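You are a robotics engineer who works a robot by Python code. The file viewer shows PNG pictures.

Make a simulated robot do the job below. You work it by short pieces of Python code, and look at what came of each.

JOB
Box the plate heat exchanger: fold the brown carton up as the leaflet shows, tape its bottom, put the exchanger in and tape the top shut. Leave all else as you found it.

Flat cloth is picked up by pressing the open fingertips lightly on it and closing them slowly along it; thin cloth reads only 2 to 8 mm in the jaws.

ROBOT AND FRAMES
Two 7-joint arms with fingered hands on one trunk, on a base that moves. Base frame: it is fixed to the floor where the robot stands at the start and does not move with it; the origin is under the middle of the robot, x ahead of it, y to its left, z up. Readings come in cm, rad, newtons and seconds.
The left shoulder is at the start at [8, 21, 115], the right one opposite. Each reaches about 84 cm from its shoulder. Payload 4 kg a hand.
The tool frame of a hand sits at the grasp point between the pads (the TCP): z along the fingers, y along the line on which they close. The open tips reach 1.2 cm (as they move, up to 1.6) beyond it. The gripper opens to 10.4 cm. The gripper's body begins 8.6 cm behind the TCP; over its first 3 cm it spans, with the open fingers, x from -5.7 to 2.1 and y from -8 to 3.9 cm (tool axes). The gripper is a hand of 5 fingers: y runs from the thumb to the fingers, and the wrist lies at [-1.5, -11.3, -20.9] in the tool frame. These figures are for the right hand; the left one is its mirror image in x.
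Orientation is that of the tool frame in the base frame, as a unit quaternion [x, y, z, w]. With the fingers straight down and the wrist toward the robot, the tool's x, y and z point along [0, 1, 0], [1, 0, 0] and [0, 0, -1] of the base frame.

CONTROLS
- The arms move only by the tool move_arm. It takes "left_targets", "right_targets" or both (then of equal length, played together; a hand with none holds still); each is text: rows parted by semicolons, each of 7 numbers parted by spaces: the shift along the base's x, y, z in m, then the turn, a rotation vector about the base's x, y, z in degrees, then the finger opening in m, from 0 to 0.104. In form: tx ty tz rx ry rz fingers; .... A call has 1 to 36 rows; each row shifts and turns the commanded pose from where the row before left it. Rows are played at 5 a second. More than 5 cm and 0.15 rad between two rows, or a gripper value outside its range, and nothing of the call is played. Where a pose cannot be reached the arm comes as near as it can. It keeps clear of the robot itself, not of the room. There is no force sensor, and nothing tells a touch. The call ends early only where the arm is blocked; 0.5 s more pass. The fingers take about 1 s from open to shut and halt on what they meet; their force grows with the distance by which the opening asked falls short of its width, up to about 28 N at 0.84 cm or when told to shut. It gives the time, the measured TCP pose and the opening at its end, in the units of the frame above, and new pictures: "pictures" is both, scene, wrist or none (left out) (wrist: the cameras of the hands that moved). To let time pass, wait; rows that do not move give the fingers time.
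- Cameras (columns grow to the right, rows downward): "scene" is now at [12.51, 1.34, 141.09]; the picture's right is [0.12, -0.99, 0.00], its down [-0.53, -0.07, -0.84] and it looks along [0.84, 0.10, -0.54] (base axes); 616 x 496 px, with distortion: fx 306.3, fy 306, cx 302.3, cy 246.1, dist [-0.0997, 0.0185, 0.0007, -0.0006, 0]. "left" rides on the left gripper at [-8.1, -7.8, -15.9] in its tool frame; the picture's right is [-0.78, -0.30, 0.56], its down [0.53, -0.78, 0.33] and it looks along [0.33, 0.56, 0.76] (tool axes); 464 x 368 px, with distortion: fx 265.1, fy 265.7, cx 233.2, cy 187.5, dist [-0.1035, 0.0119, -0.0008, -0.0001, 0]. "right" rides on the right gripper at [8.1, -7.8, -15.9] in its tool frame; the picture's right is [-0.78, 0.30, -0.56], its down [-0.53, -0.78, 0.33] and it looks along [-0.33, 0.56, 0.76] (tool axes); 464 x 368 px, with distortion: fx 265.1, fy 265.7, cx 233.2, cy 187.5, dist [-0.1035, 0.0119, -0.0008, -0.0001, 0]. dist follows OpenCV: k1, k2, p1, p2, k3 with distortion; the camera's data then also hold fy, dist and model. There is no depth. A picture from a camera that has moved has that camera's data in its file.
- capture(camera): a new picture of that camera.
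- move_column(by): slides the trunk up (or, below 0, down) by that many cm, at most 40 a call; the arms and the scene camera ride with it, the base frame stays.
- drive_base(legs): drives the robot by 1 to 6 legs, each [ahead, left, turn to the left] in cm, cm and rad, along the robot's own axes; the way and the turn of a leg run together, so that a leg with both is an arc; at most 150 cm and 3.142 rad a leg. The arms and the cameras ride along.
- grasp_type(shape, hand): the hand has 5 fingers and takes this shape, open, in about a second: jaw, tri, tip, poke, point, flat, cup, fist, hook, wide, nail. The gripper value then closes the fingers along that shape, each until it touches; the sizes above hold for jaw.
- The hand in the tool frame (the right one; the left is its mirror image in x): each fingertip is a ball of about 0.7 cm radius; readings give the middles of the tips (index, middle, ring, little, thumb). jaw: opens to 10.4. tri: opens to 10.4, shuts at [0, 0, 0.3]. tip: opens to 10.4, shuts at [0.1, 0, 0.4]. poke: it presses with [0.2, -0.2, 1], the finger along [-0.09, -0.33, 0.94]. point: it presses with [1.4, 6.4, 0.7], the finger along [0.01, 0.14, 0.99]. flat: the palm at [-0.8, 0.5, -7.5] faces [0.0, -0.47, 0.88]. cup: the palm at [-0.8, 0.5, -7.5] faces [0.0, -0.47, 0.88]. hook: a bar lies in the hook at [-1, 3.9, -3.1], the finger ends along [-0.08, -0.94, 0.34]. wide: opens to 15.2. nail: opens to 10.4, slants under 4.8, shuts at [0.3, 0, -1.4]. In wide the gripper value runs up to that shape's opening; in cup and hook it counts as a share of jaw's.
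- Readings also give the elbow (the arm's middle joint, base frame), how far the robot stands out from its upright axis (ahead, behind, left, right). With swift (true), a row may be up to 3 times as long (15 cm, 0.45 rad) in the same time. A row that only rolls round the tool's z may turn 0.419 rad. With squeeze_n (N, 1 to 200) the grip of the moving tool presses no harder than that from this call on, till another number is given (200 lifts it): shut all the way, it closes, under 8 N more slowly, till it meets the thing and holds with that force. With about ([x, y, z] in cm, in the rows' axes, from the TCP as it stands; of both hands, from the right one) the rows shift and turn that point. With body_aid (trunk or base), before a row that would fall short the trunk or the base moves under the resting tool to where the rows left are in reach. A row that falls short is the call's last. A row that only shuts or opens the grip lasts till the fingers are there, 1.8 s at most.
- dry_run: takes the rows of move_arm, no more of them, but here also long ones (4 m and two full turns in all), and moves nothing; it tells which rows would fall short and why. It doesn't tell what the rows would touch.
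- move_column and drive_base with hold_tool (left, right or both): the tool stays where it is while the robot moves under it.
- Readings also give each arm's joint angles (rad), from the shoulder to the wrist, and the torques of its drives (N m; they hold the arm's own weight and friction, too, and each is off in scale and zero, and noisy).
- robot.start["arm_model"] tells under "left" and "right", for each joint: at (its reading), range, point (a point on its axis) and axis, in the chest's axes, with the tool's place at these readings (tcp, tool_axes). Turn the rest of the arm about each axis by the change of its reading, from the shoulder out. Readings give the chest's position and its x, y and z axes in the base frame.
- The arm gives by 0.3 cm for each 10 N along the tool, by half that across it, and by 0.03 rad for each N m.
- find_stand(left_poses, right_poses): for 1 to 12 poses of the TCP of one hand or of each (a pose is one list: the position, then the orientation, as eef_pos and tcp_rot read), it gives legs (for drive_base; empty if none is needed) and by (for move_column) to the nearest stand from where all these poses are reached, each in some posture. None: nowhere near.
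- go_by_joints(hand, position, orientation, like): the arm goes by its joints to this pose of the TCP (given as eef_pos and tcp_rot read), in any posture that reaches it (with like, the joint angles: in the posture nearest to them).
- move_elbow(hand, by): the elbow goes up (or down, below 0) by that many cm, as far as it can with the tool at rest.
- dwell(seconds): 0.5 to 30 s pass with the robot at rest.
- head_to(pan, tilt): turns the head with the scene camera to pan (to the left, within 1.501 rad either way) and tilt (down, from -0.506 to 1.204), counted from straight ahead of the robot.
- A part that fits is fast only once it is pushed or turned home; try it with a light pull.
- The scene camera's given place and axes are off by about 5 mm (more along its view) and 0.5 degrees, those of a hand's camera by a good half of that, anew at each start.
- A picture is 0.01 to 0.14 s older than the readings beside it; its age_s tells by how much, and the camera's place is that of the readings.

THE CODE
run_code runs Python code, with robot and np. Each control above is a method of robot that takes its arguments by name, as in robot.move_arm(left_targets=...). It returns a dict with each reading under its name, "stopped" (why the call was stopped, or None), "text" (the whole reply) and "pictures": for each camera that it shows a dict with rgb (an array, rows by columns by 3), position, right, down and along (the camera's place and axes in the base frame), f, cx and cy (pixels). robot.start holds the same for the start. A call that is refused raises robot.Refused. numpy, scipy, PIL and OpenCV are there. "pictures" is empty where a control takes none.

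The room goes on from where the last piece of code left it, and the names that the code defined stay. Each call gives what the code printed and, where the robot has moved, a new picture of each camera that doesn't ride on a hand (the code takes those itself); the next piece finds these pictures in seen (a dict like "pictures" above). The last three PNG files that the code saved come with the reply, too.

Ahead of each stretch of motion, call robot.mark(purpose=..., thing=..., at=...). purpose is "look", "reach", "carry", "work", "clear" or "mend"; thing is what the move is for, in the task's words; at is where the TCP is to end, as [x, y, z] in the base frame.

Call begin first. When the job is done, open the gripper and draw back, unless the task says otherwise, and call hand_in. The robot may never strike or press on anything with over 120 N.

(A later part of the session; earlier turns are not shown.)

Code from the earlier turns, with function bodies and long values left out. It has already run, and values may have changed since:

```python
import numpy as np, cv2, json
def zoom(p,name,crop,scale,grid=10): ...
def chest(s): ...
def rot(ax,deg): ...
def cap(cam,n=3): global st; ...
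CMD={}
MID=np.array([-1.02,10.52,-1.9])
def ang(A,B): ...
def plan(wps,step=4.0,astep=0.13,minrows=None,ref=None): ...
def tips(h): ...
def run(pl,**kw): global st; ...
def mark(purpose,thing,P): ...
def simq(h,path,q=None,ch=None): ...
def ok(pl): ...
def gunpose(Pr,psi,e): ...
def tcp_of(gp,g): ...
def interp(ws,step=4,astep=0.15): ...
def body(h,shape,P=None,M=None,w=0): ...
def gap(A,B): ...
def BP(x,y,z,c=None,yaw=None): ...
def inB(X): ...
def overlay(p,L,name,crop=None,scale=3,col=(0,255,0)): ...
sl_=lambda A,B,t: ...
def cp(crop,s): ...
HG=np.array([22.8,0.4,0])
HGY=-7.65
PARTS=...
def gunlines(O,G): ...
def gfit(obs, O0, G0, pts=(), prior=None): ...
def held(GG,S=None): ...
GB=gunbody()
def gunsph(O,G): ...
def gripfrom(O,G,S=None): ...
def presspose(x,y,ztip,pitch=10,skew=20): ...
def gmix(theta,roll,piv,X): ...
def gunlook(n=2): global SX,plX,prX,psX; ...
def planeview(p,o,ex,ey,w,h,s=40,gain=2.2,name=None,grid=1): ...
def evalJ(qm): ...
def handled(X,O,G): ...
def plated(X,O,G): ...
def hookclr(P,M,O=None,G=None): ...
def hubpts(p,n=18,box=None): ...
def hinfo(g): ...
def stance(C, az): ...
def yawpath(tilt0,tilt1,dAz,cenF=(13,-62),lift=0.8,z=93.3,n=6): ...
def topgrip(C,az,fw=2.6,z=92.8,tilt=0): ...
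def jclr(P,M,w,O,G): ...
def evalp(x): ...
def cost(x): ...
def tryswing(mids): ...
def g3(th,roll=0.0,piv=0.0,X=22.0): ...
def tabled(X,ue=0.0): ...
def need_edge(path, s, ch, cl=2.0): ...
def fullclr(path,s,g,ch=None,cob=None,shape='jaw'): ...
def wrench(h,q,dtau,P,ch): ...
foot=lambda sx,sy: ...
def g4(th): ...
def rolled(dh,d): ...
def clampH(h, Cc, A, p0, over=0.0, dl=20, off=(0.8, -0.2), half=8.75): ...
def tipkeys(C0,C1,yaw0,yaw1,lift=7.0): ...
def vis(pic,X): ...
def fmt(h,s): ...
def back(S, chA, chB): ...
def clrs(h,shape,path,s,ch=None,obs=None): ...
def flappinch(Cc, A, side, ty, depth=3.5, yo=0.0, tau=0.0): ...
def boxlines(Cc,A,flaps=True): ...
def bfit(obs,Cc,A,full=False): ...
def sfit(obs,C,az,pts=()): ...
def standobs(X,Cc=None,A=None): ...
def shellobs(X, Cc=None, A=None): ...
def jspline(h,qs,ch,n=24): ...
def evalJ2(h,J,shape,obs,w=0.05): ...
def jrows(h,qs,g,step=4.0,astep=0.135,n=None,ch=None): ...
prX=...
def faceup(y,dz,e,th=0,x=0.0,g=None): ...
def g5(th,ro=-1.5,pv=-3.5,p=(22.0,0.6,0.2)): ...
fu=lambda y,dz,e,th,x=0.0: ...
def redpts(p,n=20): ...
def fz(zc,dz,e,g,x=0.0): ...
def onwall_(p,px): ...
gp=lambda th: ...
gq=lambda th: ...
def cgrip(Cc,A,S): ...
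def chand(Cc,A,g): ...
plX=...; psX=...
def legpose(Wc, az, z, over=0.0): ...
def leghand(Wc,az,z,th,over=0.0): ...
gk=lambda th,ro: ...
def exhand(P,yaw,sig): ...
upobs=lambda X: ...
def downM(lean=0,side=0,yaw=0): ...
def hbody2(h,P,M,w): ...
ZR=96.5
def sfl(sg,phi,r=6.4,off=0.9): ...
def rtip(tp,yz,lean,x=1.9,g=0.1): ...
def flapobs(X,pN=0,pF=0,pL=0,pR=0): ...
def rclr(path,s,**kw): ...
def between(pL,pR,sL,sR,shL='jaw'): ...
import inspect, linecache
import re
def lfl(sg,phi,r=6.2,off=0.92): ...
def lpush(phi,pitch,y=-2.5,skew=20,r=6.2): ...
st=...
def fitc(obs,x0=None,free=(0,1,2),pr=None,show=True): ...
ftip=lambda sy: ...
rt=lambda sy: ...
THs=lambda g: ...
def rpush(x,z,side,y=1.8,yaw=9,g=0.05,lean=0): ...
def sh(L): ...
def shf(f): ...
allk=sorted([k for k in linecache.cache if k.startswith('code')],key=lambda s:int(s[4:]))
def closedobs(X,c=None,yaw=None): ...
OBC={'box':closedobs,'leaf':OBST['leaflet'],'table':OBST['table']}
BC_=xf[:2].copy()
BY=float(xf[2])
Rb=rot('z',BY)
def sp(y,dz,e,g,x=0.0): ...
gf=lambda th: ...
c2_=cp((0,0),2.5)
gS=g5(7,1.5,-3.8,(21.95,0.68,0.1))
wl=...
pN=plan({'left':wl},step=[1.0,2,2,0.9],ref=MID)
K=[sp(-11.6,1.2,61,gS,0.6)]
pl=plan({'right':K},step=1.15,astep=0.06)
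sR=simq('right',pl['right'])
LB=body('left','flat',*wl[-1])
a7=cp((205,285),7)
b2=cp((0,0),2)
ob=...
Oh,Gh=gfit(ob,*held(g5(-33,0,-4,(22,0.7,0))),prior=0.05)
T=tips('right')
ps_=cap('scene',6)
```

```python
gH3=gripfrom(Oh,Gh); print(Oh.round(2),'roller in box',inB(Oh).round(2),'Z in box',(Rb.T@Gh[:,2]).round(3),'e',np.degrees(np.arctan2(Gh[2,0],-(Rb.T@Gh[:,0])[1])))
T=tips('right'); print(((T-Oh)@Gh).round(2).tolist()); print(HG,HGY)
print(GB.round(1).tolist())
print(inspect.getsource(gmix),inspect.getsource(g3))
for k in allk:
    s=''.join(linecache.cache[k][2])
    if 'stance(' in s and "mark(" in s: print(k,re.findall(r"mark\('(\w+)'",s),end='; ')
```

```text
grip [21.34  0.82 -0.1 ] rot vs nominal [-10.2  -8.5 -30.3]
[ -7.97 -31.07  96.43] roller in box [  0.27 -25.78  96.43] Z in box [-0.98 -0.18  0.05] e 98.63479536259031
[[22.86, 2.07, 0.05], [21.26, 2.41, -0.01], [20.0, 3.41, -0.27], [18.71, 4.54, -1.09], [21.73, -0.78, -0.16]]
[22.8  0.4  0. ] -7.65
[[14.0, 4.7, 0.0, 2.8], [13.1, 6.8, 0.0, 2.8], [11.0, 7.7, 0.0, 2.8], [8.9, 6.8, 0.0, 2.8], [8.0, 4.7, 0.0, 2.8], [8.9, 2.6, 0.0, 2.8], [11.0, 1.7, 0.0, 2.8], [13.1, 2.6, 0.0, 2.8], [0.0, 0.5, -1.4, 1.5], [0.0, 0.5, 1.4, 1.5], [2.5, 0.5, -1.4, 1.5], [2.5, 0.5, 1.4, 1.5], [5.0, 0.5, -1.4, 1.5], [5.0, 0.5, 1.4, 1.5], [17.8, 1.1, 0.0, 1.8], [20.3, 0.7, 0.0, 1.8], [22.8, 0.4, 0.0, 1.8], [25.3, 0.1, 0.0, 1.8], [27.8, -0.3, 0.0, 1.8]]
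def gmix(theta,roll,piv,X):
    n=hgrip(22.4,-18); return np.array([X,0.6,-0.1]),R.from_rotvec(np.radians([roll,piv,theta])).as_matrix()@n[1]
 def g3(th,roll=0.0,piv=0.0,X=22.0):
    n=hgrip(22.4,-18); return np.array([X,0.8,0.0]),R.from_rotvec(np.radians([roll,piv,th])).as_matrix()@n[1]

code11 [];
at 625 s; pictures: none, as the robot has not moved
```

```python
def hM(en,az=None): return tcp_of(gunpose([0,0,0],BY+90 if az is None else az,en),gp(0))[1]
SR=CMD['right']; print(ang(SR[1],hM(68)))
wS=[(SR[0]+[1.0,0,3.2],sl_(SR[1],hM(80),0.3),0.0),(np.array([7,-32.5,122.5]),hM(90),0.0),(np.array([17,-33.5,121.5]),hM(118),0.0)]
plS=plan({'right':wS},step=[1.5,2.2,2.2],astep=0.085); sR=simq('right',plS['right']); n=len(sR); print(n,fmt('right',sR),sR[-1][0]); LB=body('left','flat')
for mode in ('rigid','plumb'):
    Gs=[]
    for p in plS['right']:
        O,G=held(gH3,p[:2])
        if mode=='plumb': G=Gh; O=p[0]-G@gH3[0]
        Gs.append(gunsph(O,G))
    print(mode,np.round([(closedobs(g[:,:3])-g[:,3]).min() for g in Gs],1),'left',round(min(gap(g,LB) for g in Gs),1),'trunk',round(min(np.linalg.norm(g[:,:2]-chest(st)[0][:2],axis=1).min() for g in Gs),1))
clrs('right','jaw',plS['right'],sR,obs=OBC); print(ok(plS))
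```

```text
0.029451882709937323
14 e7.2 m[0.0, 0.7, 1.1, 0.5, 0.3, 1.4, 1.6] [-1.87 -0.4   1.44  1.92  1.16 -0.45  1.38]
rigid [ 7.5  8.4  8.9  9.2  9.1  9.1  9.1  9.2  9.3  9.5  9.8 10.  10.2 10.4] left 10.3 trunk 26.7
plumb [7.4 8.2 8.7 8.9 8.  6.2 4.5 3.5 3.1 3.  2.9 2.8 2.5 2.1] left 3.6 trunk 27.4
right {'box': (15.3, 0), 'leaf': (34.8, 13), 'table': (19.6, 0), 'gun': (304.4, 13)}
dry [14] every row is in reach
right fingertips at the last pose, as now bent (base frame): [[79.6, 11.7, 121.3], [78.5, 11.4, 120.2], [77.9, 11.2, 118.7], [77.8, 10.5, 117.0], [77.5, 10.4, 123.1]]
True
at 625 s; pictures: scene
```

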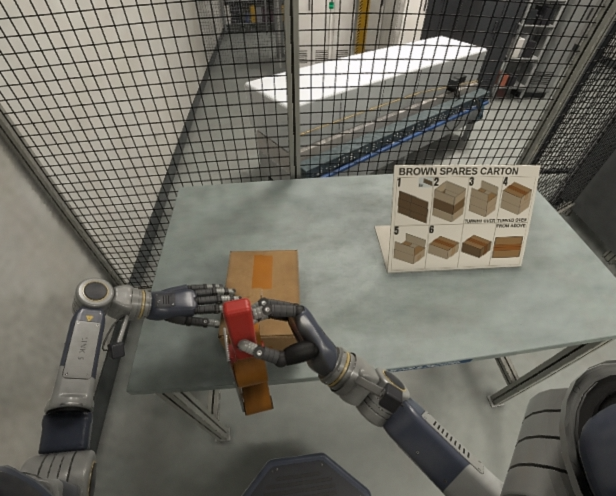

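```python
for name,ws in {
 'A':[(SR[0]+[1.5,0,3.2],SR[1]),(np.array([10,-33,121.5]),hM(78)),(np.array([21,-33.5,121.5]),hM(112))],
 'B':[(SR[0]+[1.5,0,3.2],SR[1]),(np.array([12,-33,121.5]),hM(76)),(np.array([23,-34,121.5]),hM(110,-12))],
 'C':[(SR[0]+[1.5,0,3.2],SR[1]),(np.array([12,-33,121.5]),hM(76)),(np.array([23,-34,121.5]),hM(110,5))],
 'D':[(SR[0]+[1.5,0,3.2],SR[1]),(np.array([12,-33,121.5]),hM(76)),(np.array([19,-34,121.5]),hM(102))]}.items():
    pl=plan({'right':[w+(0.0,) for w in ws]},step=[1.5,2.2,2.2],astep=0.085); s=simq('right',pl['right']); Q=np.array([x[0] for x in s])
    print(name,len(s),fmt('right',s),'dq',np.abs(np.diff(Q,axis=0)).max().round(2),Q[-1].round(2),s[-1][2].round(0))
```

```text
A 16 e0.0 m[0.8, 0.7, 1.6, 0.6, 0.3, 1.0, 1.9] dq 0.18 [-0.83  0.44  0.89  1.7   0.98 -1.01  0.79] [-19. -48. 105.]
B 18 e0.0 m[0.8, 0.7, 1.7, 0.6, 0.3, 1.2, 1.9] dq 0.15 [-0.85  0.41  0.85  1.69  0.92 -0.81  0.81] [-20. -49. 105.]
C 18 e0.0 m[0.8, 0.7, 1.7, 0.6, 0.3, 0.8, 1.9] dq 0.15 [-0.6   0.57  0.78  1.49  1.09 -1.21  0.63] [-14. -48. 107.]
D 16 e0.0 m[0.8, 0.7, 1.7, 0.6, 0.3, 1.1, 1.9] dq 0.15 [-0.82  0.33  0.84  1.71  1.2  -0.91  0.54] [-21. -51. 104.]
at 625 s; pictures: none, as the robot has not moved
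```

```python
ws=[(SR[0]+[1.5,0,3.2],SR[1]),(np.array([10,-33,121.8]),hM(78)),(np.array([21,-33.5,122]),hM(112))]
plS=plan({'right':[w+(0.0,) for w in ws]},step=[1.3,2.2,2.2],astep=0.085)
mark('mend','tape gun',ws[-1][0])
if ok(plS) and run(plS):
    gunlook(3); O_,G_=held(g5(-12,-4,-6,(21.4,0.7,0))); overlay(prX,gunlines(O_,G_),'b.png',scale=2); zoom(psX,'a.png',(200,150,340,330),6); zoom(plX,'c.png',(0,0,464,368),2.5,20)
    print(st['right_width'])
```

```text
dry [16] every row is in reach
right fingertips at the last pose, as now bent (base frame): [[83.4, 13.2, 122.0], [82.4, 12.9, 120.8], [82.0, 12.7, 119.2], [82.0, 12.1, 117.5], [81.1, 11.8, 123.6]]
right tcp [ 21.02 -33.76 122.01] err [ 0.02 -0.26  0.01] rot [-0.   -0.15  0.08] w 1.87 elbow [-19.26 -50.36 104.51] q [-0.71, 0.389, 0.724, 1.724, 1.007, -0.969, 0.85]
[[0.73, 1.56, 0.31], [-1.17, 1.62, 0.32], [-2.76, 1.6, -0.05], [-4.39, 1.5, -1.22], [-0.47, -1.52, 0.23]] [-0.47, 11.09, -0.61, 7.7, 1.67, 1.18, 0.13]
1.87
at 628 s; pictures: scene, b.png, a.png, c.png
```

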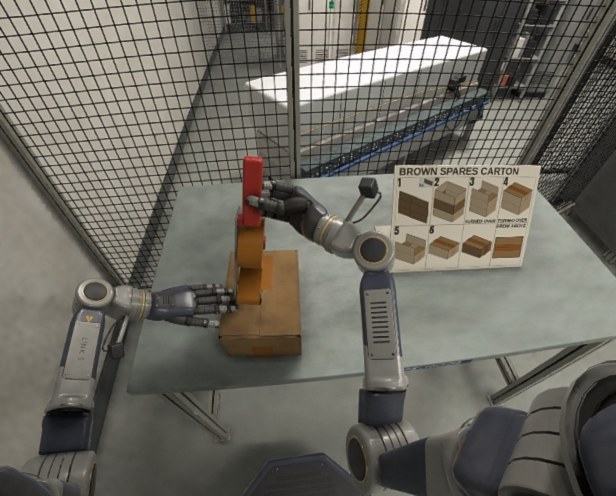

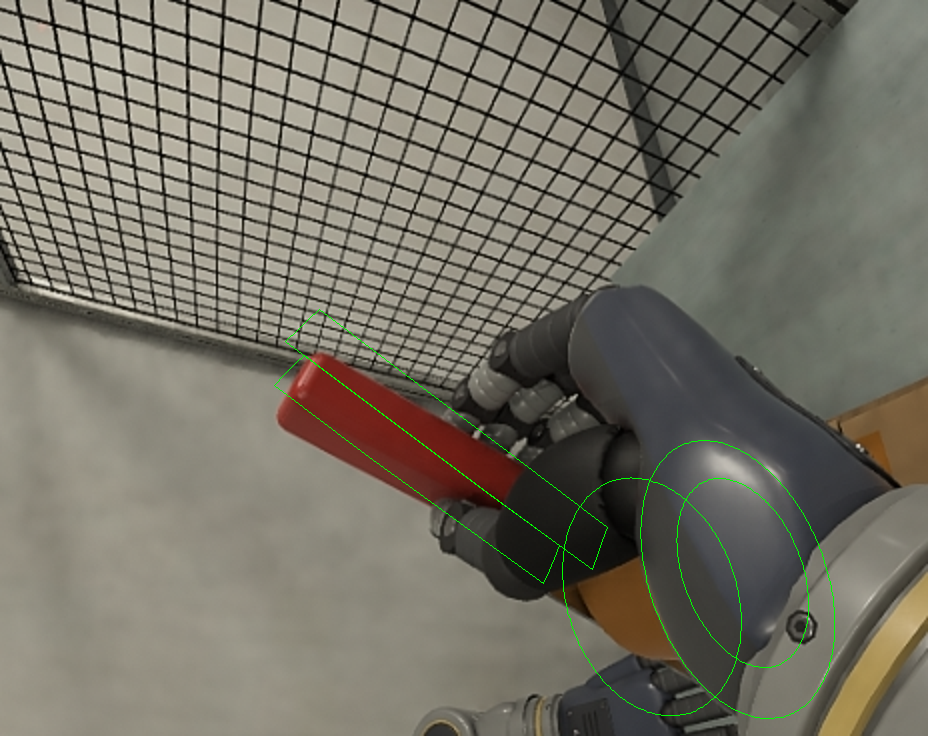

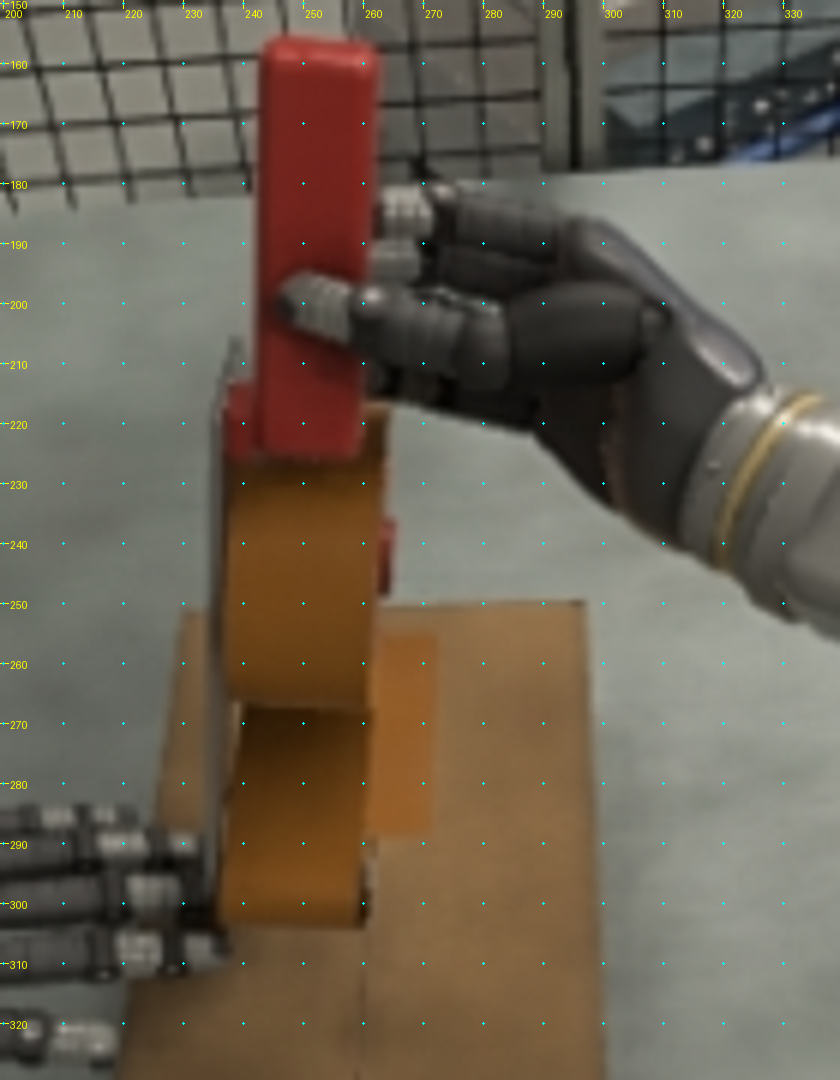

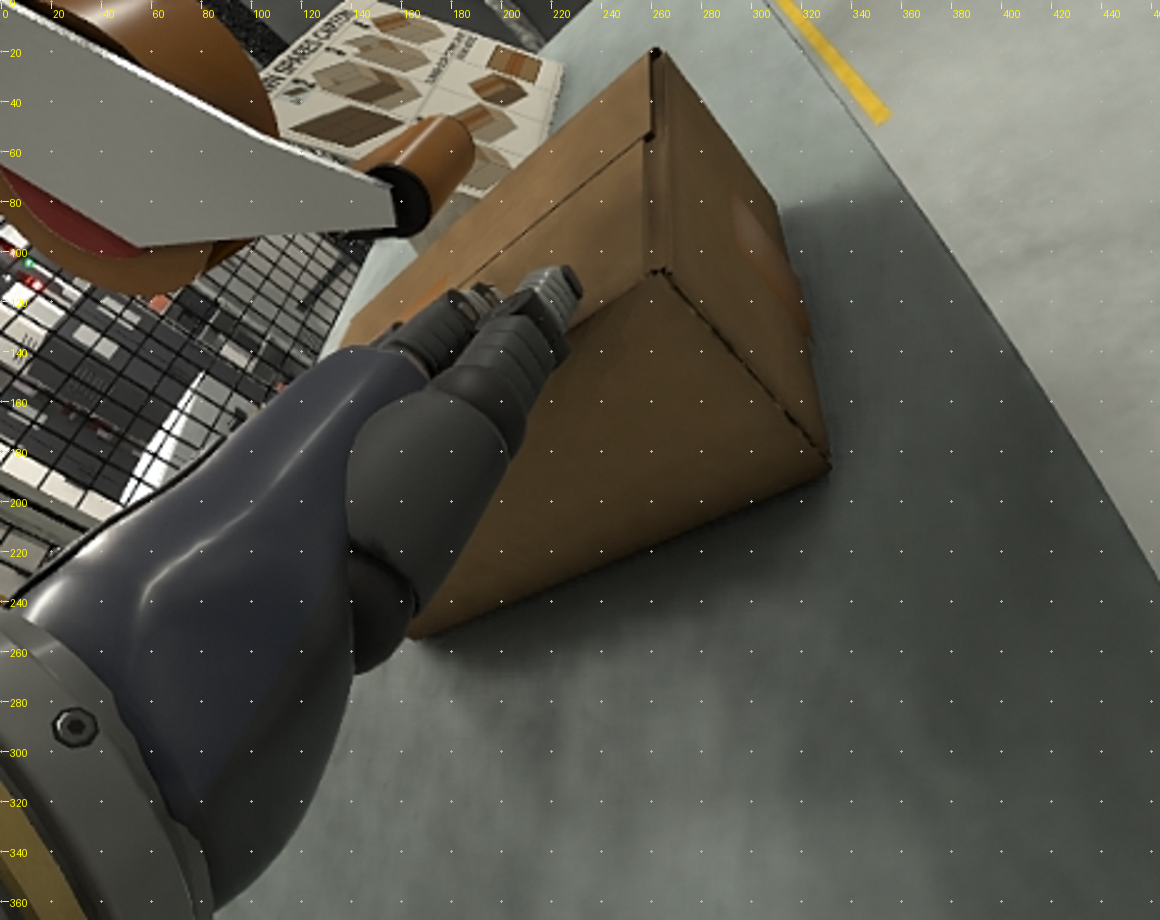

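```python
a6=cp((200,150),6)
ob=[(prX,'handle',redpts(prX)),(psX,'handle',[a6(*x) for x in ((275,36),(320,37),(368,42),(260,70),(255,250),(254,400),(379,70),(370,230))]),
    (psX,'roller',[a6(*x) for x in ((225,924),(290,926),(360,927),(371,890))]),(psX,'roll',[a6(*x) for x in ((235,702),(300,705),(365,707),(385,500))]),
    (plX,'rend',[c2_(*x) for x in ((372,168),(400,168),(425,190),(428,218),(410,236))]),(plX,'roller',[c2_(*x) for x in ((435,116),(465,128),(474,155))]),
    (plX,'roll',[c2_(*x) for x in ((230,22),(262,70),(278,120),(130,293),(60,270),(185,285))])]
Oh,Gh=gfit(ob,*held(g5(-3,0,-5,(21.5,0.7,0))),prior=0.05); gH4=gripfrom(Oh,Gh)
print('roller in box',inB(Oh).round(2),'Z in box',(Rb.T@Gh[:,2]).round(3),'e',np.degrees(np.arctan2(Gh[2,0],-(Rb.T@Gh[:,0])[1])))
print(((tips('right')-Oh)@Gh).round(2).tolist())
overlay(psX,gunlines(Oh,Gh),'a.png',(200,150,340,330),6); overlay(plX,gunlines(Oh,Gh),'c.png',(0,0,340,260),3)
ob=[(plX,332,187,(-8.7,-12.1,86.2)),(plX,263,108.5,(-8.6,-12,ZR)),(plX,262,20.5,(8.6,-12,ZR)),(plX,164,255,(-8.7,12.1,86.2)),(plX,259,54.5,(0.0,-11.7,96.65)),
    (psX,229.8,250.7,(-8.7,12.1,ZR)),(psX,218.3,335.8,(-8.7,-12.1,ZR)),(psX,296.8,249.6,(8.7,12.1,ZR))]
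xf=fitc(ob); print(BC_,BY)
```

```text
O [ 12.59 -30.38 101.44] X [ 0.36 -0.14  0.92] Y [ 0.93 -0.05 -0.37] rms 1.88 max 4.9
grip [22.48  0.47 -0.2 ] rot vs nominal [ -1.  -11.6   0.4]
roller in box [ -1.9   -5.32 101.44] Z in box [-0.99  0.03  0.11] e 111.576375283975
[[23.43, 1.92, 0.04], [21.56, 2.22, 0.26], [19.95, 2.41, 0.07], [18.21, 2.53, -0.91], [21.85, -0.98, 0.07]]
fit [ 17.8  -32.43 -94.23] res [[0.22, 0.16], [-0.14, -0.09], [-0.16, -0.09], [0.23, 0.2], [-0.18, -0.18], [0.19, -0.14], [-0.21, 0.35], [0.12, -0.35]]
[ 17.76 -32.66] -94.13029110853284
at 628 s; pictures: a.png, c.png
```

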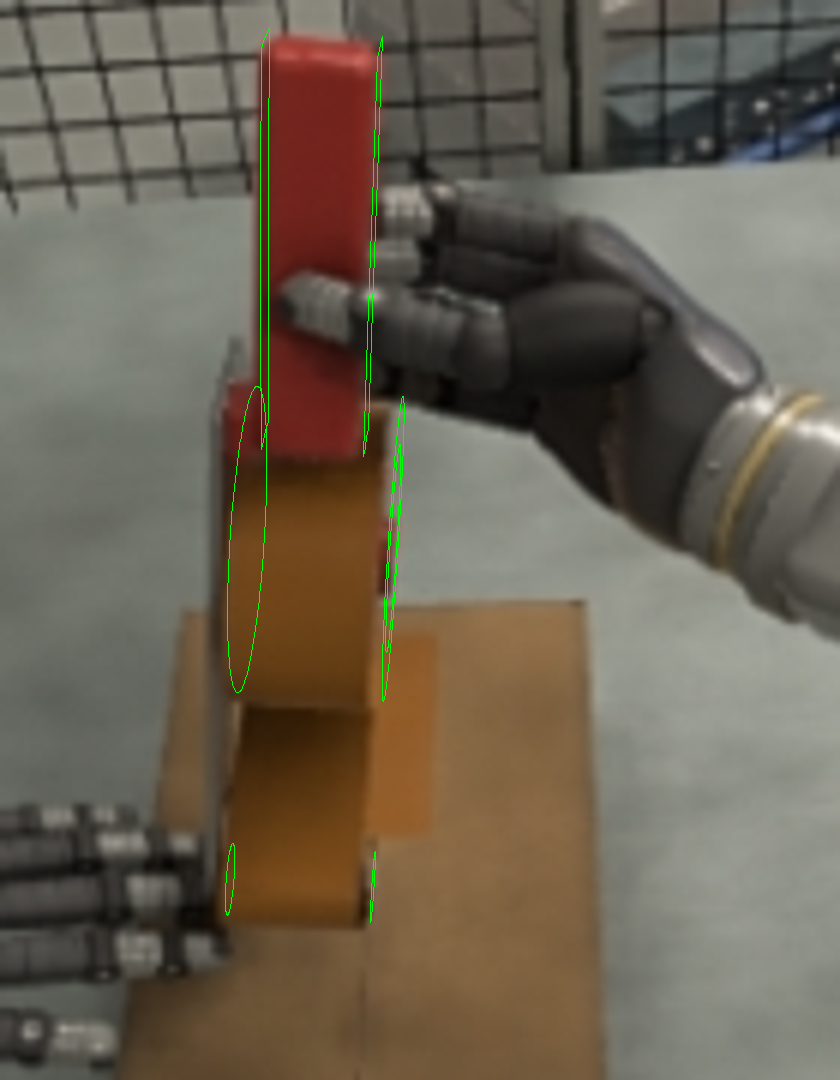

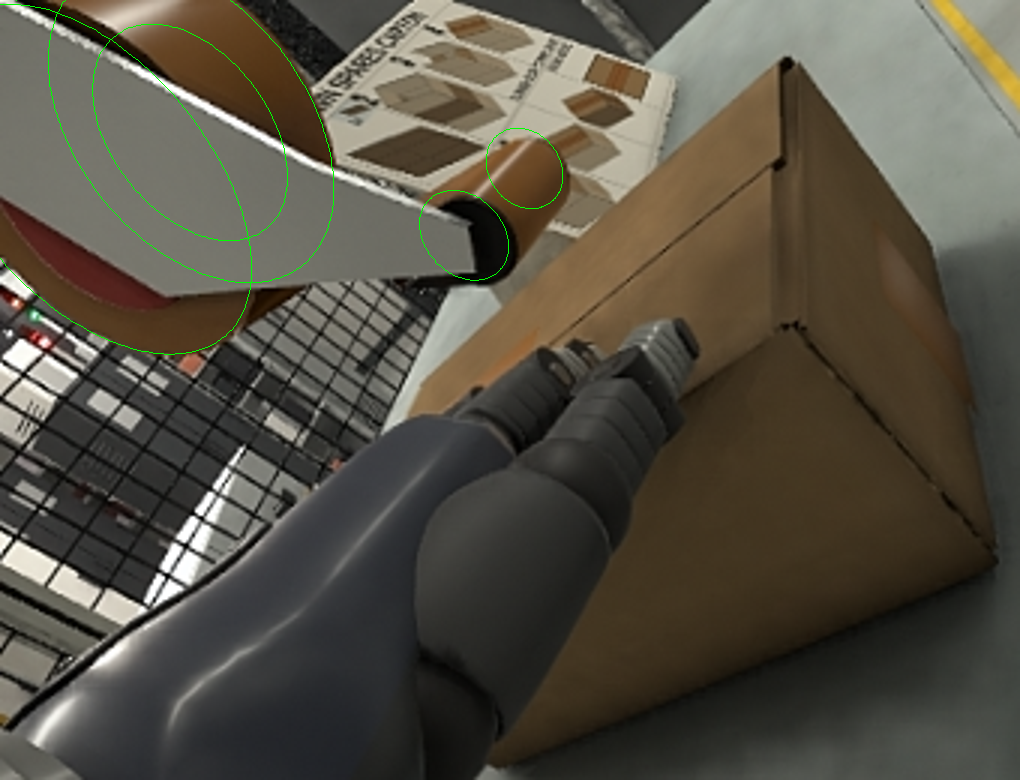

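```python
BC_=np.array([17.78,-32.5]); BY=-94.2; Rb=rot('z',BY); Cu=np.r_[BC_,91.3]; Au=Rb.copy()
gn=lambda th,ro=-1,pv=-10.5,X=22.3: g5(th,ro,pv,(X,0.55,-0.15))
wS=[sp(2,5.0,92,gn(-5),-0.5),sp(9.0,3.2,68,gn(-13))]
plS=plan({'right':wS},step=2.5,astep=0.085); sR=simq('right',plS['right']); n=len(sR); print(n,fmt('right',sR),sR[-1][0])
ths=np.linspace(0,-13,n); LB=body('left','flat')
for dth in (0,-8):
    Gs=[gunsph(*held(gn(t+dth*i/n),p[:2])) for i,(p,t) in enumerate(zip(plS['right'],ths))]
    print(np.round([(closedobs(g[:,:3])-g[:,3]).min() for g in Gs],1),'left',np.round([gap(g,LB) for g in Gs],1))
pp=interp([k[:2] for k in (wS[-1],sp(9,1.2,62,gn(7)),sp(-11.5,1.2,62,gn(7)))]); s2=simq('right',pp,sR[-1][0]); print(fmt('right',s2),[x[0].round(2).tolist() for x in s2[::3]])
mark('mend','tape on the top seam',wS[-1][0])
if ok(plS) and run(plS):
    gunlook(3); O_,G_=held(gn(-13)); overlay(prX,gunlines(O_,G_),'b.png',scale=2); zoom(psX,'a.png',(200,130,340,310),6); zoom(plX,'c.png',(0,0,464,368),2.5,20)
```

```text
13 e0.0 m[1.2, 1.6, 1.8, 0.9, 1.1, 0.8, 2.2] [-0.63  0.45  0.76  1.34  1.75 -1.17 -0.68]
[3.1 3.2 3.3 3.4 3.4 3.3 3.3 3.1 2.9 2.7 2.4 2.1 1.7] left [3.  3.1 3.5 3.9 4.4 5.  5.7 6.4 7.1 7.8 8.5 9.2 9.9]
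[3.1 3.3 3.4 3.5 3.5 3.4 3.3 3.  2.7 2.4 1.9 1.4 0.8] left [3.  3.2 3.5 3.8 4.2 4.6 4.9 5.3 5.7 6.1 6.5 6.9 7.4]
e0.0 m[0.8, 0.7, 1.8, 0.5, 0.2, 0.9, 1.7] [[-0.7, 0.36, 0.77, 1.42, 1.77, -1.06, -0.59], [-0.99, -0.03, 0.76, 1.72, 2.04, -0.73, -0.6], [-0.91, -0.4, 0.36, 1.97, 2.55, -0.5, -1.11]]
dry [13] every row is in reach
right fingertips at the last pose, as now bent (base frame): [[79.9, 12.7, 122.4], [81.1, 13.3, 121.1], [82.2, 13.5, 119.9], [83.6, 12.9, 118.7], [78.6, 12.2, 119.5]]
right tcp [ 19.02 -32.82 120.79] err [ 0.1  -0.08  0.06] rot [ 0.01 -0.33  0.03] w 1.76 elbow [-17.09 -49.88 105.34] q [-0.634, 0.456, 0.768, 1.354, 1.744, -1.18, -0.677]
[[0.64, 1.83, 0.4], [-1.08, 1.51, 0.28], [-2.73, 1.16, -0.26], [-4.26, 1.4, -1.21], [0.25, -1.33, 0.21]] [-0.77, 12.21, -0.17, 7.8, 1.87, -0.18, -0.08]
at 631 s; pictures: scene, b.png, a.png, c.png
```

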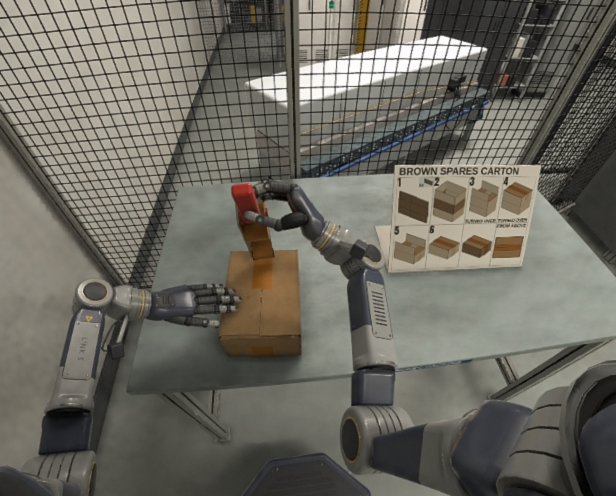

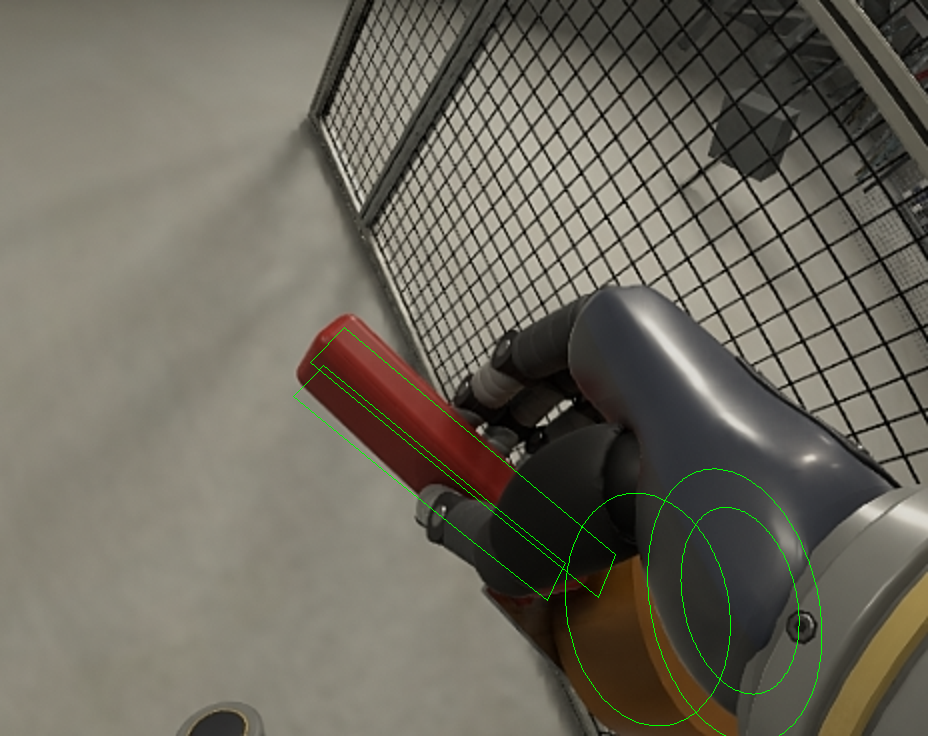

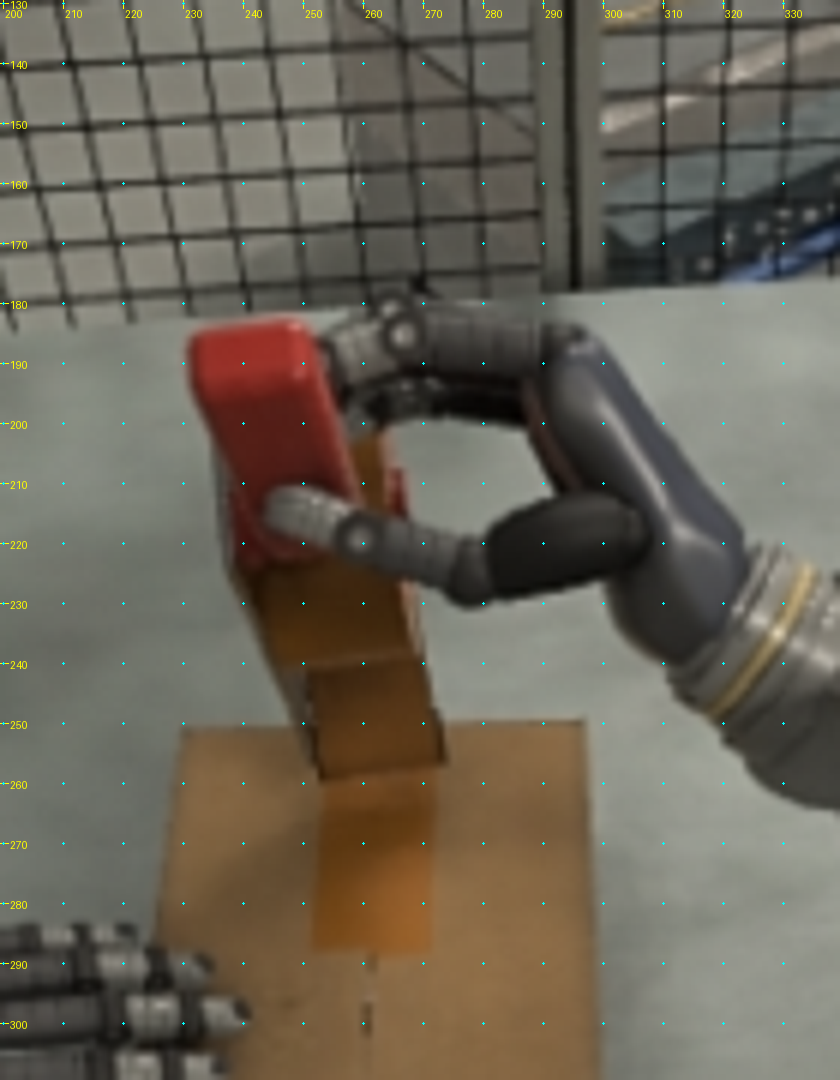

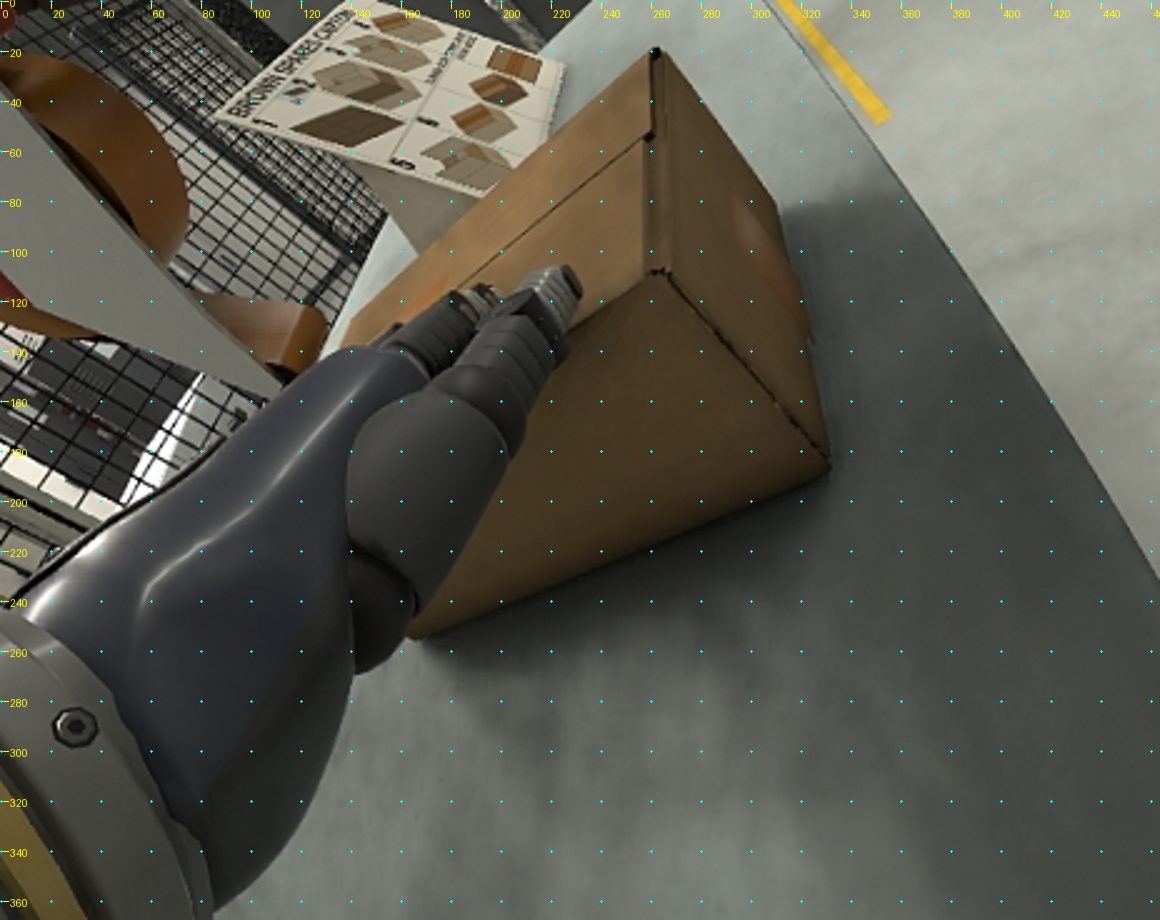

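```python
def gst(O,G): print('roller in box',inB(O).round(2),'Z in box',(Rb.T@G[:,2]).round(3),'e %.1f'%np.degrees(np.arctan2(G[2,0],-(Rb.T@G[:,0])[1])))
a6=cp((200,130),6)
ob=[(prX,'handle',redpts(prX)),(psX,'handle',[a6(*x) for x in ((200,325),(250,320),(298,316),(187,360),(193,400),(235,510),(322,380),(355,485))]),
    (psX,'roller',[a6(*x) for x in ((325,778),(380,772),(442,765),(443,720))]),(psX,'roll',[a6(*x) for x in ((285,673),(345,665),(410,656))]),
    (plX,'roller',[c2_(*x) for x in ((318,306),(326,325),(316,355))]),
    (plX,'roll',[c2_(*x) for x in ((40,53),(110,82),(170,145),(189,210),(170,262))])]
Oh,Gh=gfit(ob,*held(gn(-19)),prior=0.05); gH5=gripfrom(Oh,Gh); gst(Oh,Gh)
print(((tips('right')-Oh)@Gh).round(2).tolist())
overlay(psX,gunlines(Oh,Gh),'a.png',(200,130,340,310),6); overlay(plX,gunlines(Oh,Gh),'c.png',(0,0,240,200),4)
```

```text
O [ 25.43 -33.05  99.82] X [-0.31  0.02  0.95] Y [0.95 0.01 0.31] rms 0.8 max 2.4
grip [21.92  0.47 -0.19] rot vs nominal [ -5.7 -11.3 -16.7]
roller in box [-0.01  7.67 99.82] Z in box [-1.   -0.07 -0.02] e 71.8
[[23.31, 1.86, 0.07], [21.61, 2.29, 0.13], [19.91, 2.67, -0.23], [18.53, 3.53, -1.04], [21.62, -0.84, 0.04]]
at 631 s; pictures: a.png, c.png
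```

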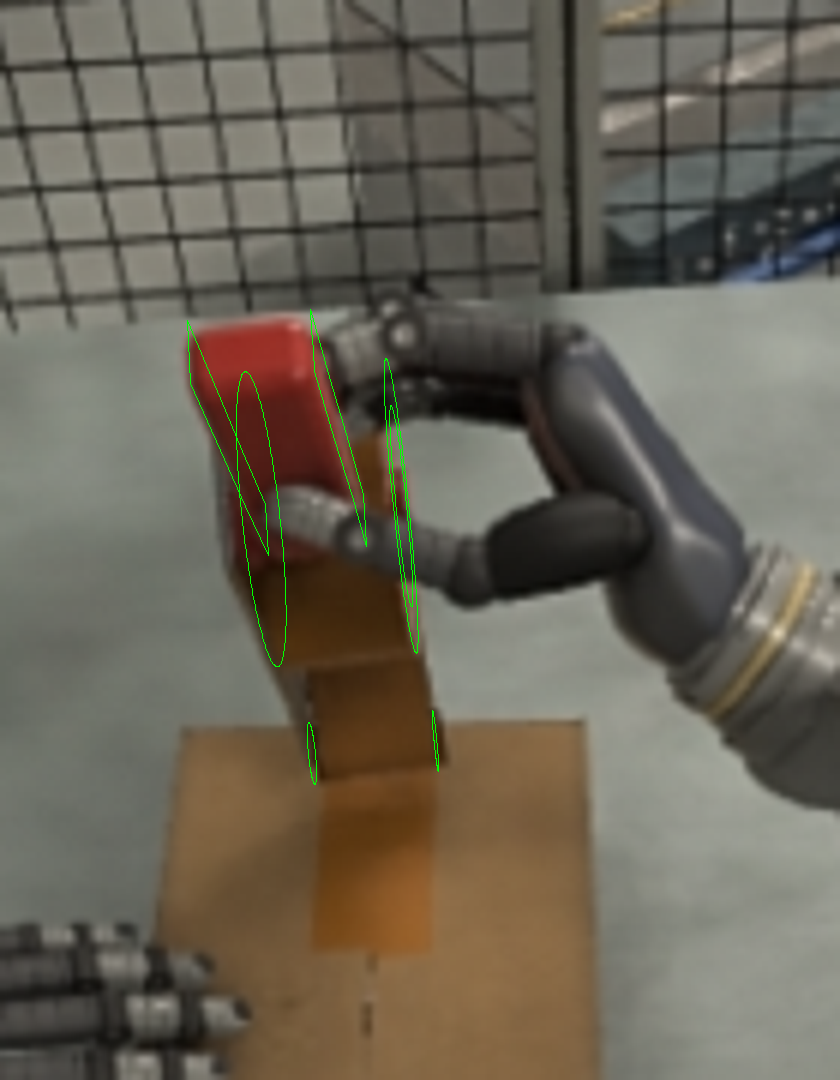

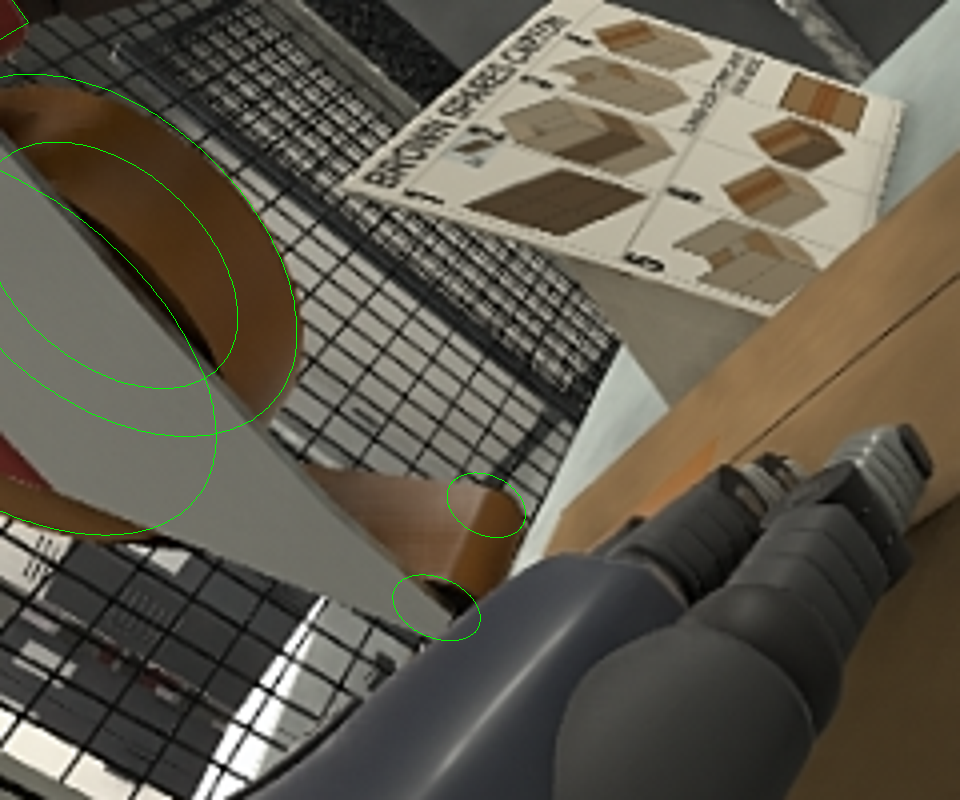

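```python
gS=g5(7.5,1,-11.3,(22.2,0.55,-0.15))
K=[sp(8.2,1.35,70,gH5,0.0),sp(8.6,1.2,65,g5(-5,-2.5,-11.3,(22.15,0.5,-0.15)),0.1),sp(9.2,1.2,61,gS,0.2),sp(10.9,1.2,61,gS,0.2)]
pl=plan({'right':K},step=[1.3,1.5,1.5,0.5],astep=0.06); print(len(pl['right']))
mark('work','tape on the top seam',K[-1][0])
if ok(pl) and run(pl):
    gunlook(3); O_,G_=held(gS); gst(O_,G_); overlay(prX,gunlines(O_,G_),'b.png',scale=2); zoom(psX,'a.png',(200,150,340,330),6); overlay(plX,gunlines(O_,G_),'c.png',(0,0,340,260),3)
```

```text
12
dry [12] every row is in reach
right fingertips at the last pose, as now bent (base frame): [[80.1, 12.6, 119.1], [80.6, 12.9, 117.4], [81.1, 12.7, 115.8], [82.4, 12.2, 114.6], [77.6, 11.6, 117.2]]
right tcp [ 18.05 -32.9  118.04] err [-0.32 -0.01  0.51] rot [-0.07 -1.6   0.1 ] w 1.79 elbow [-19.97 -51.48 103.88] q [-0.698, 0.339, 0.773, 1.438, 1.716, -1.047, -0.489]
[[0.69, 1.38, 0.33], [-1.14, 1.6, 0.36], [-2.76, 1.7, -0.12], [-4.15, 1.86, -1.23], [-0.37, -1.58, 0.16]] [-0.43, 5.91, 0.24, 4.23, -0.06, 0.29, 0.25]
roller in box [ 0.2  11.12 98.65] Z in box [-1. -0.  0.] e 59.4
at 634 s; pictures: scene, b.png, a.png, c.png
```

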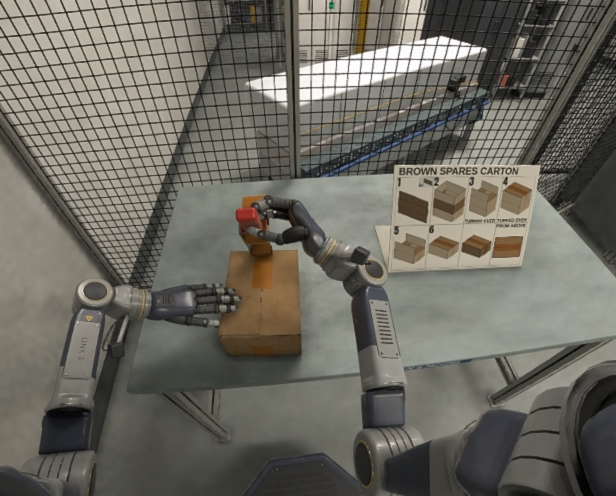

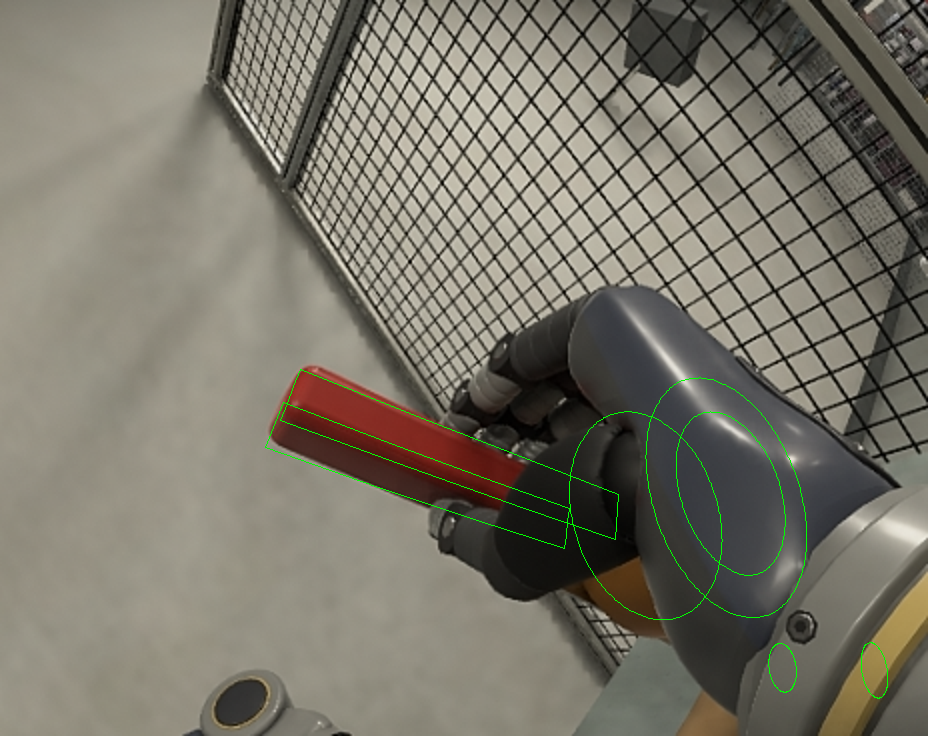

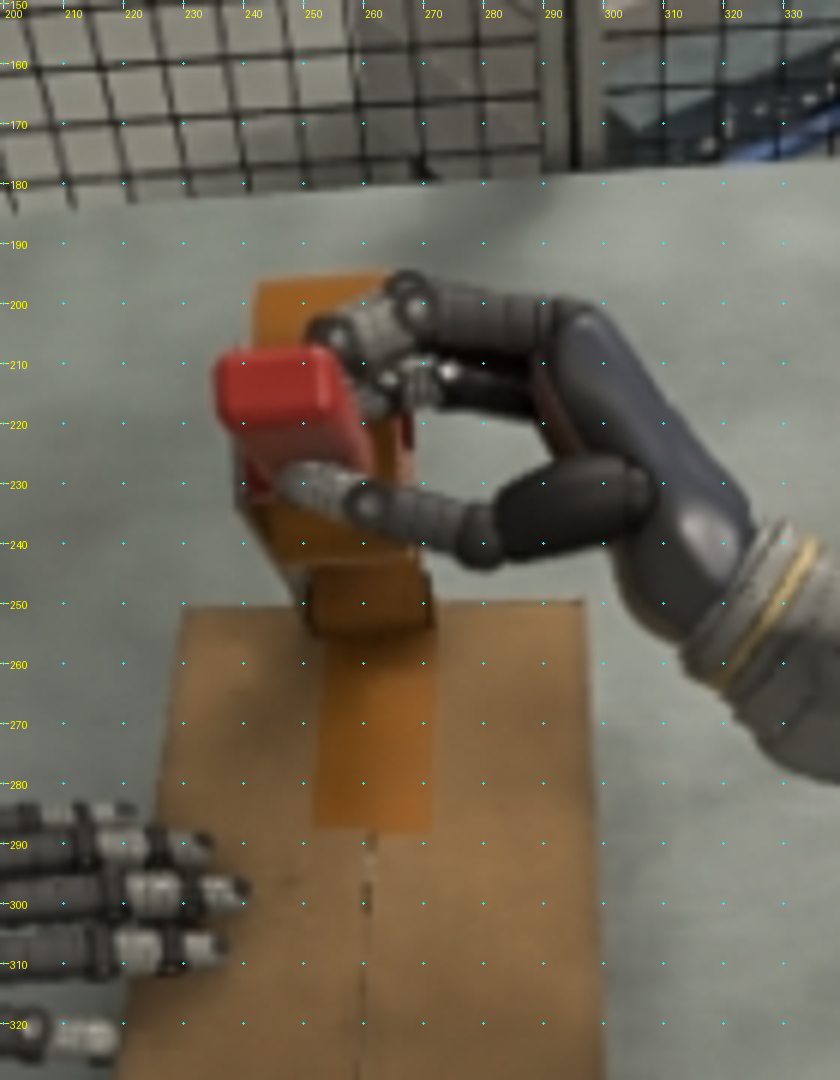

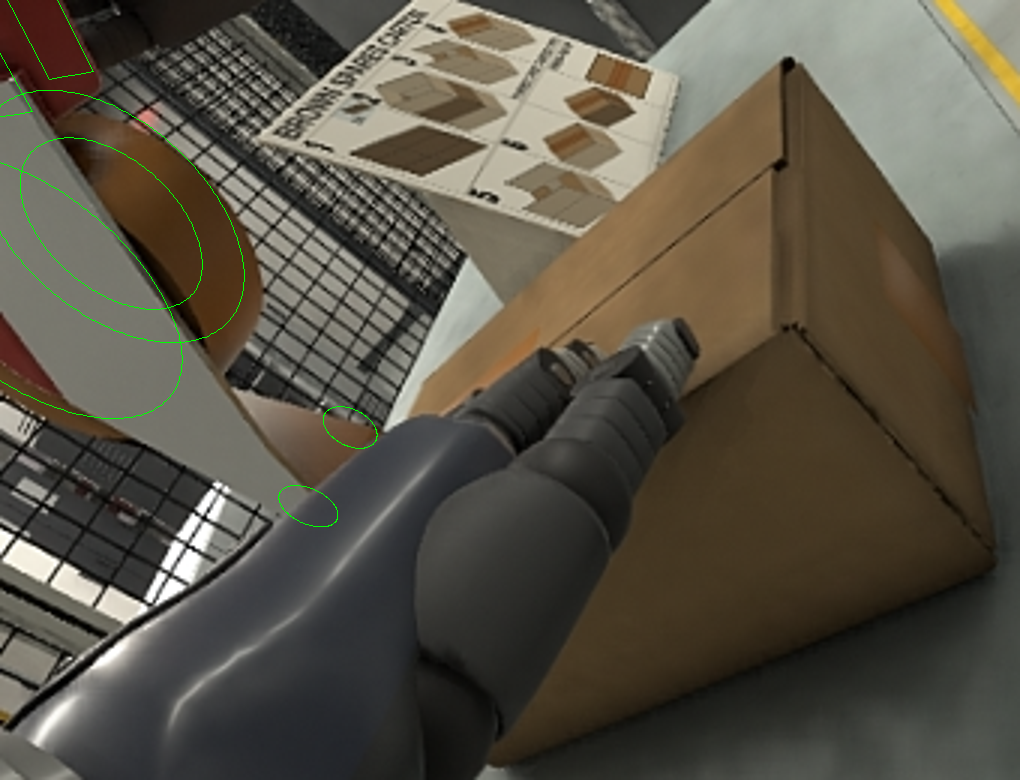

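```python
a6=cp((200,150),6); c3_=cp((0,0),3)
ob=[(prX,'handle',redpts(prX)),(psX,'handle',[a6(*x) for x in ((230,350),(275,347),(322,345),(213,385),(220,420),(347,385),(368,455))]),
    (psX,'roller',[a6(*x) for x in ((320,638),(375,635),(428,630))]),(psX,'roll',[a6(*x) for x in ((262,282),(320,276),(380,271),(295,565),(360,562))]),
    (plX,'roll',[c3_(*x) for x in ((100,112),(180,152),(240,222),(263,290),(245,345))])]
Oh,Gh=gfit(ob,*held(gS),prior=0.05); g_=gripfrom(Oh,Gh); gst(Oh,Gh)
print(((tips('right')-Oh)@Gh).round(2).tolist())
ps_=cap('scene',8); planeview(ps_,BP(-6,15,96.7),Rb[:,0],-Rb[:,1],12,9,s=80,gain=2.0,name='a.png')
```

```text
O [ 27.81 -32.57  98.  ] X [-0.46 -0.    0.89] Y [ 0.89 -0.04  0.46] rms 0.81 max 3.6
grip [22.28  0.61 -0.29] rot vs nominal [ -0.8 -13.2   4.5]
roller in box [-0.66 10.01 98.  ] Z in box [-1.   -0.04  0.02] e 62.6
[[23.07, 1.95, -0.01], [21.26, 2.26, 0.18], [19.61, 2.45, -0.16], [18.15, 2.7, -1.15], [21.84, -0.95, -0.11]]
at 634 s; pictures: a.png
```

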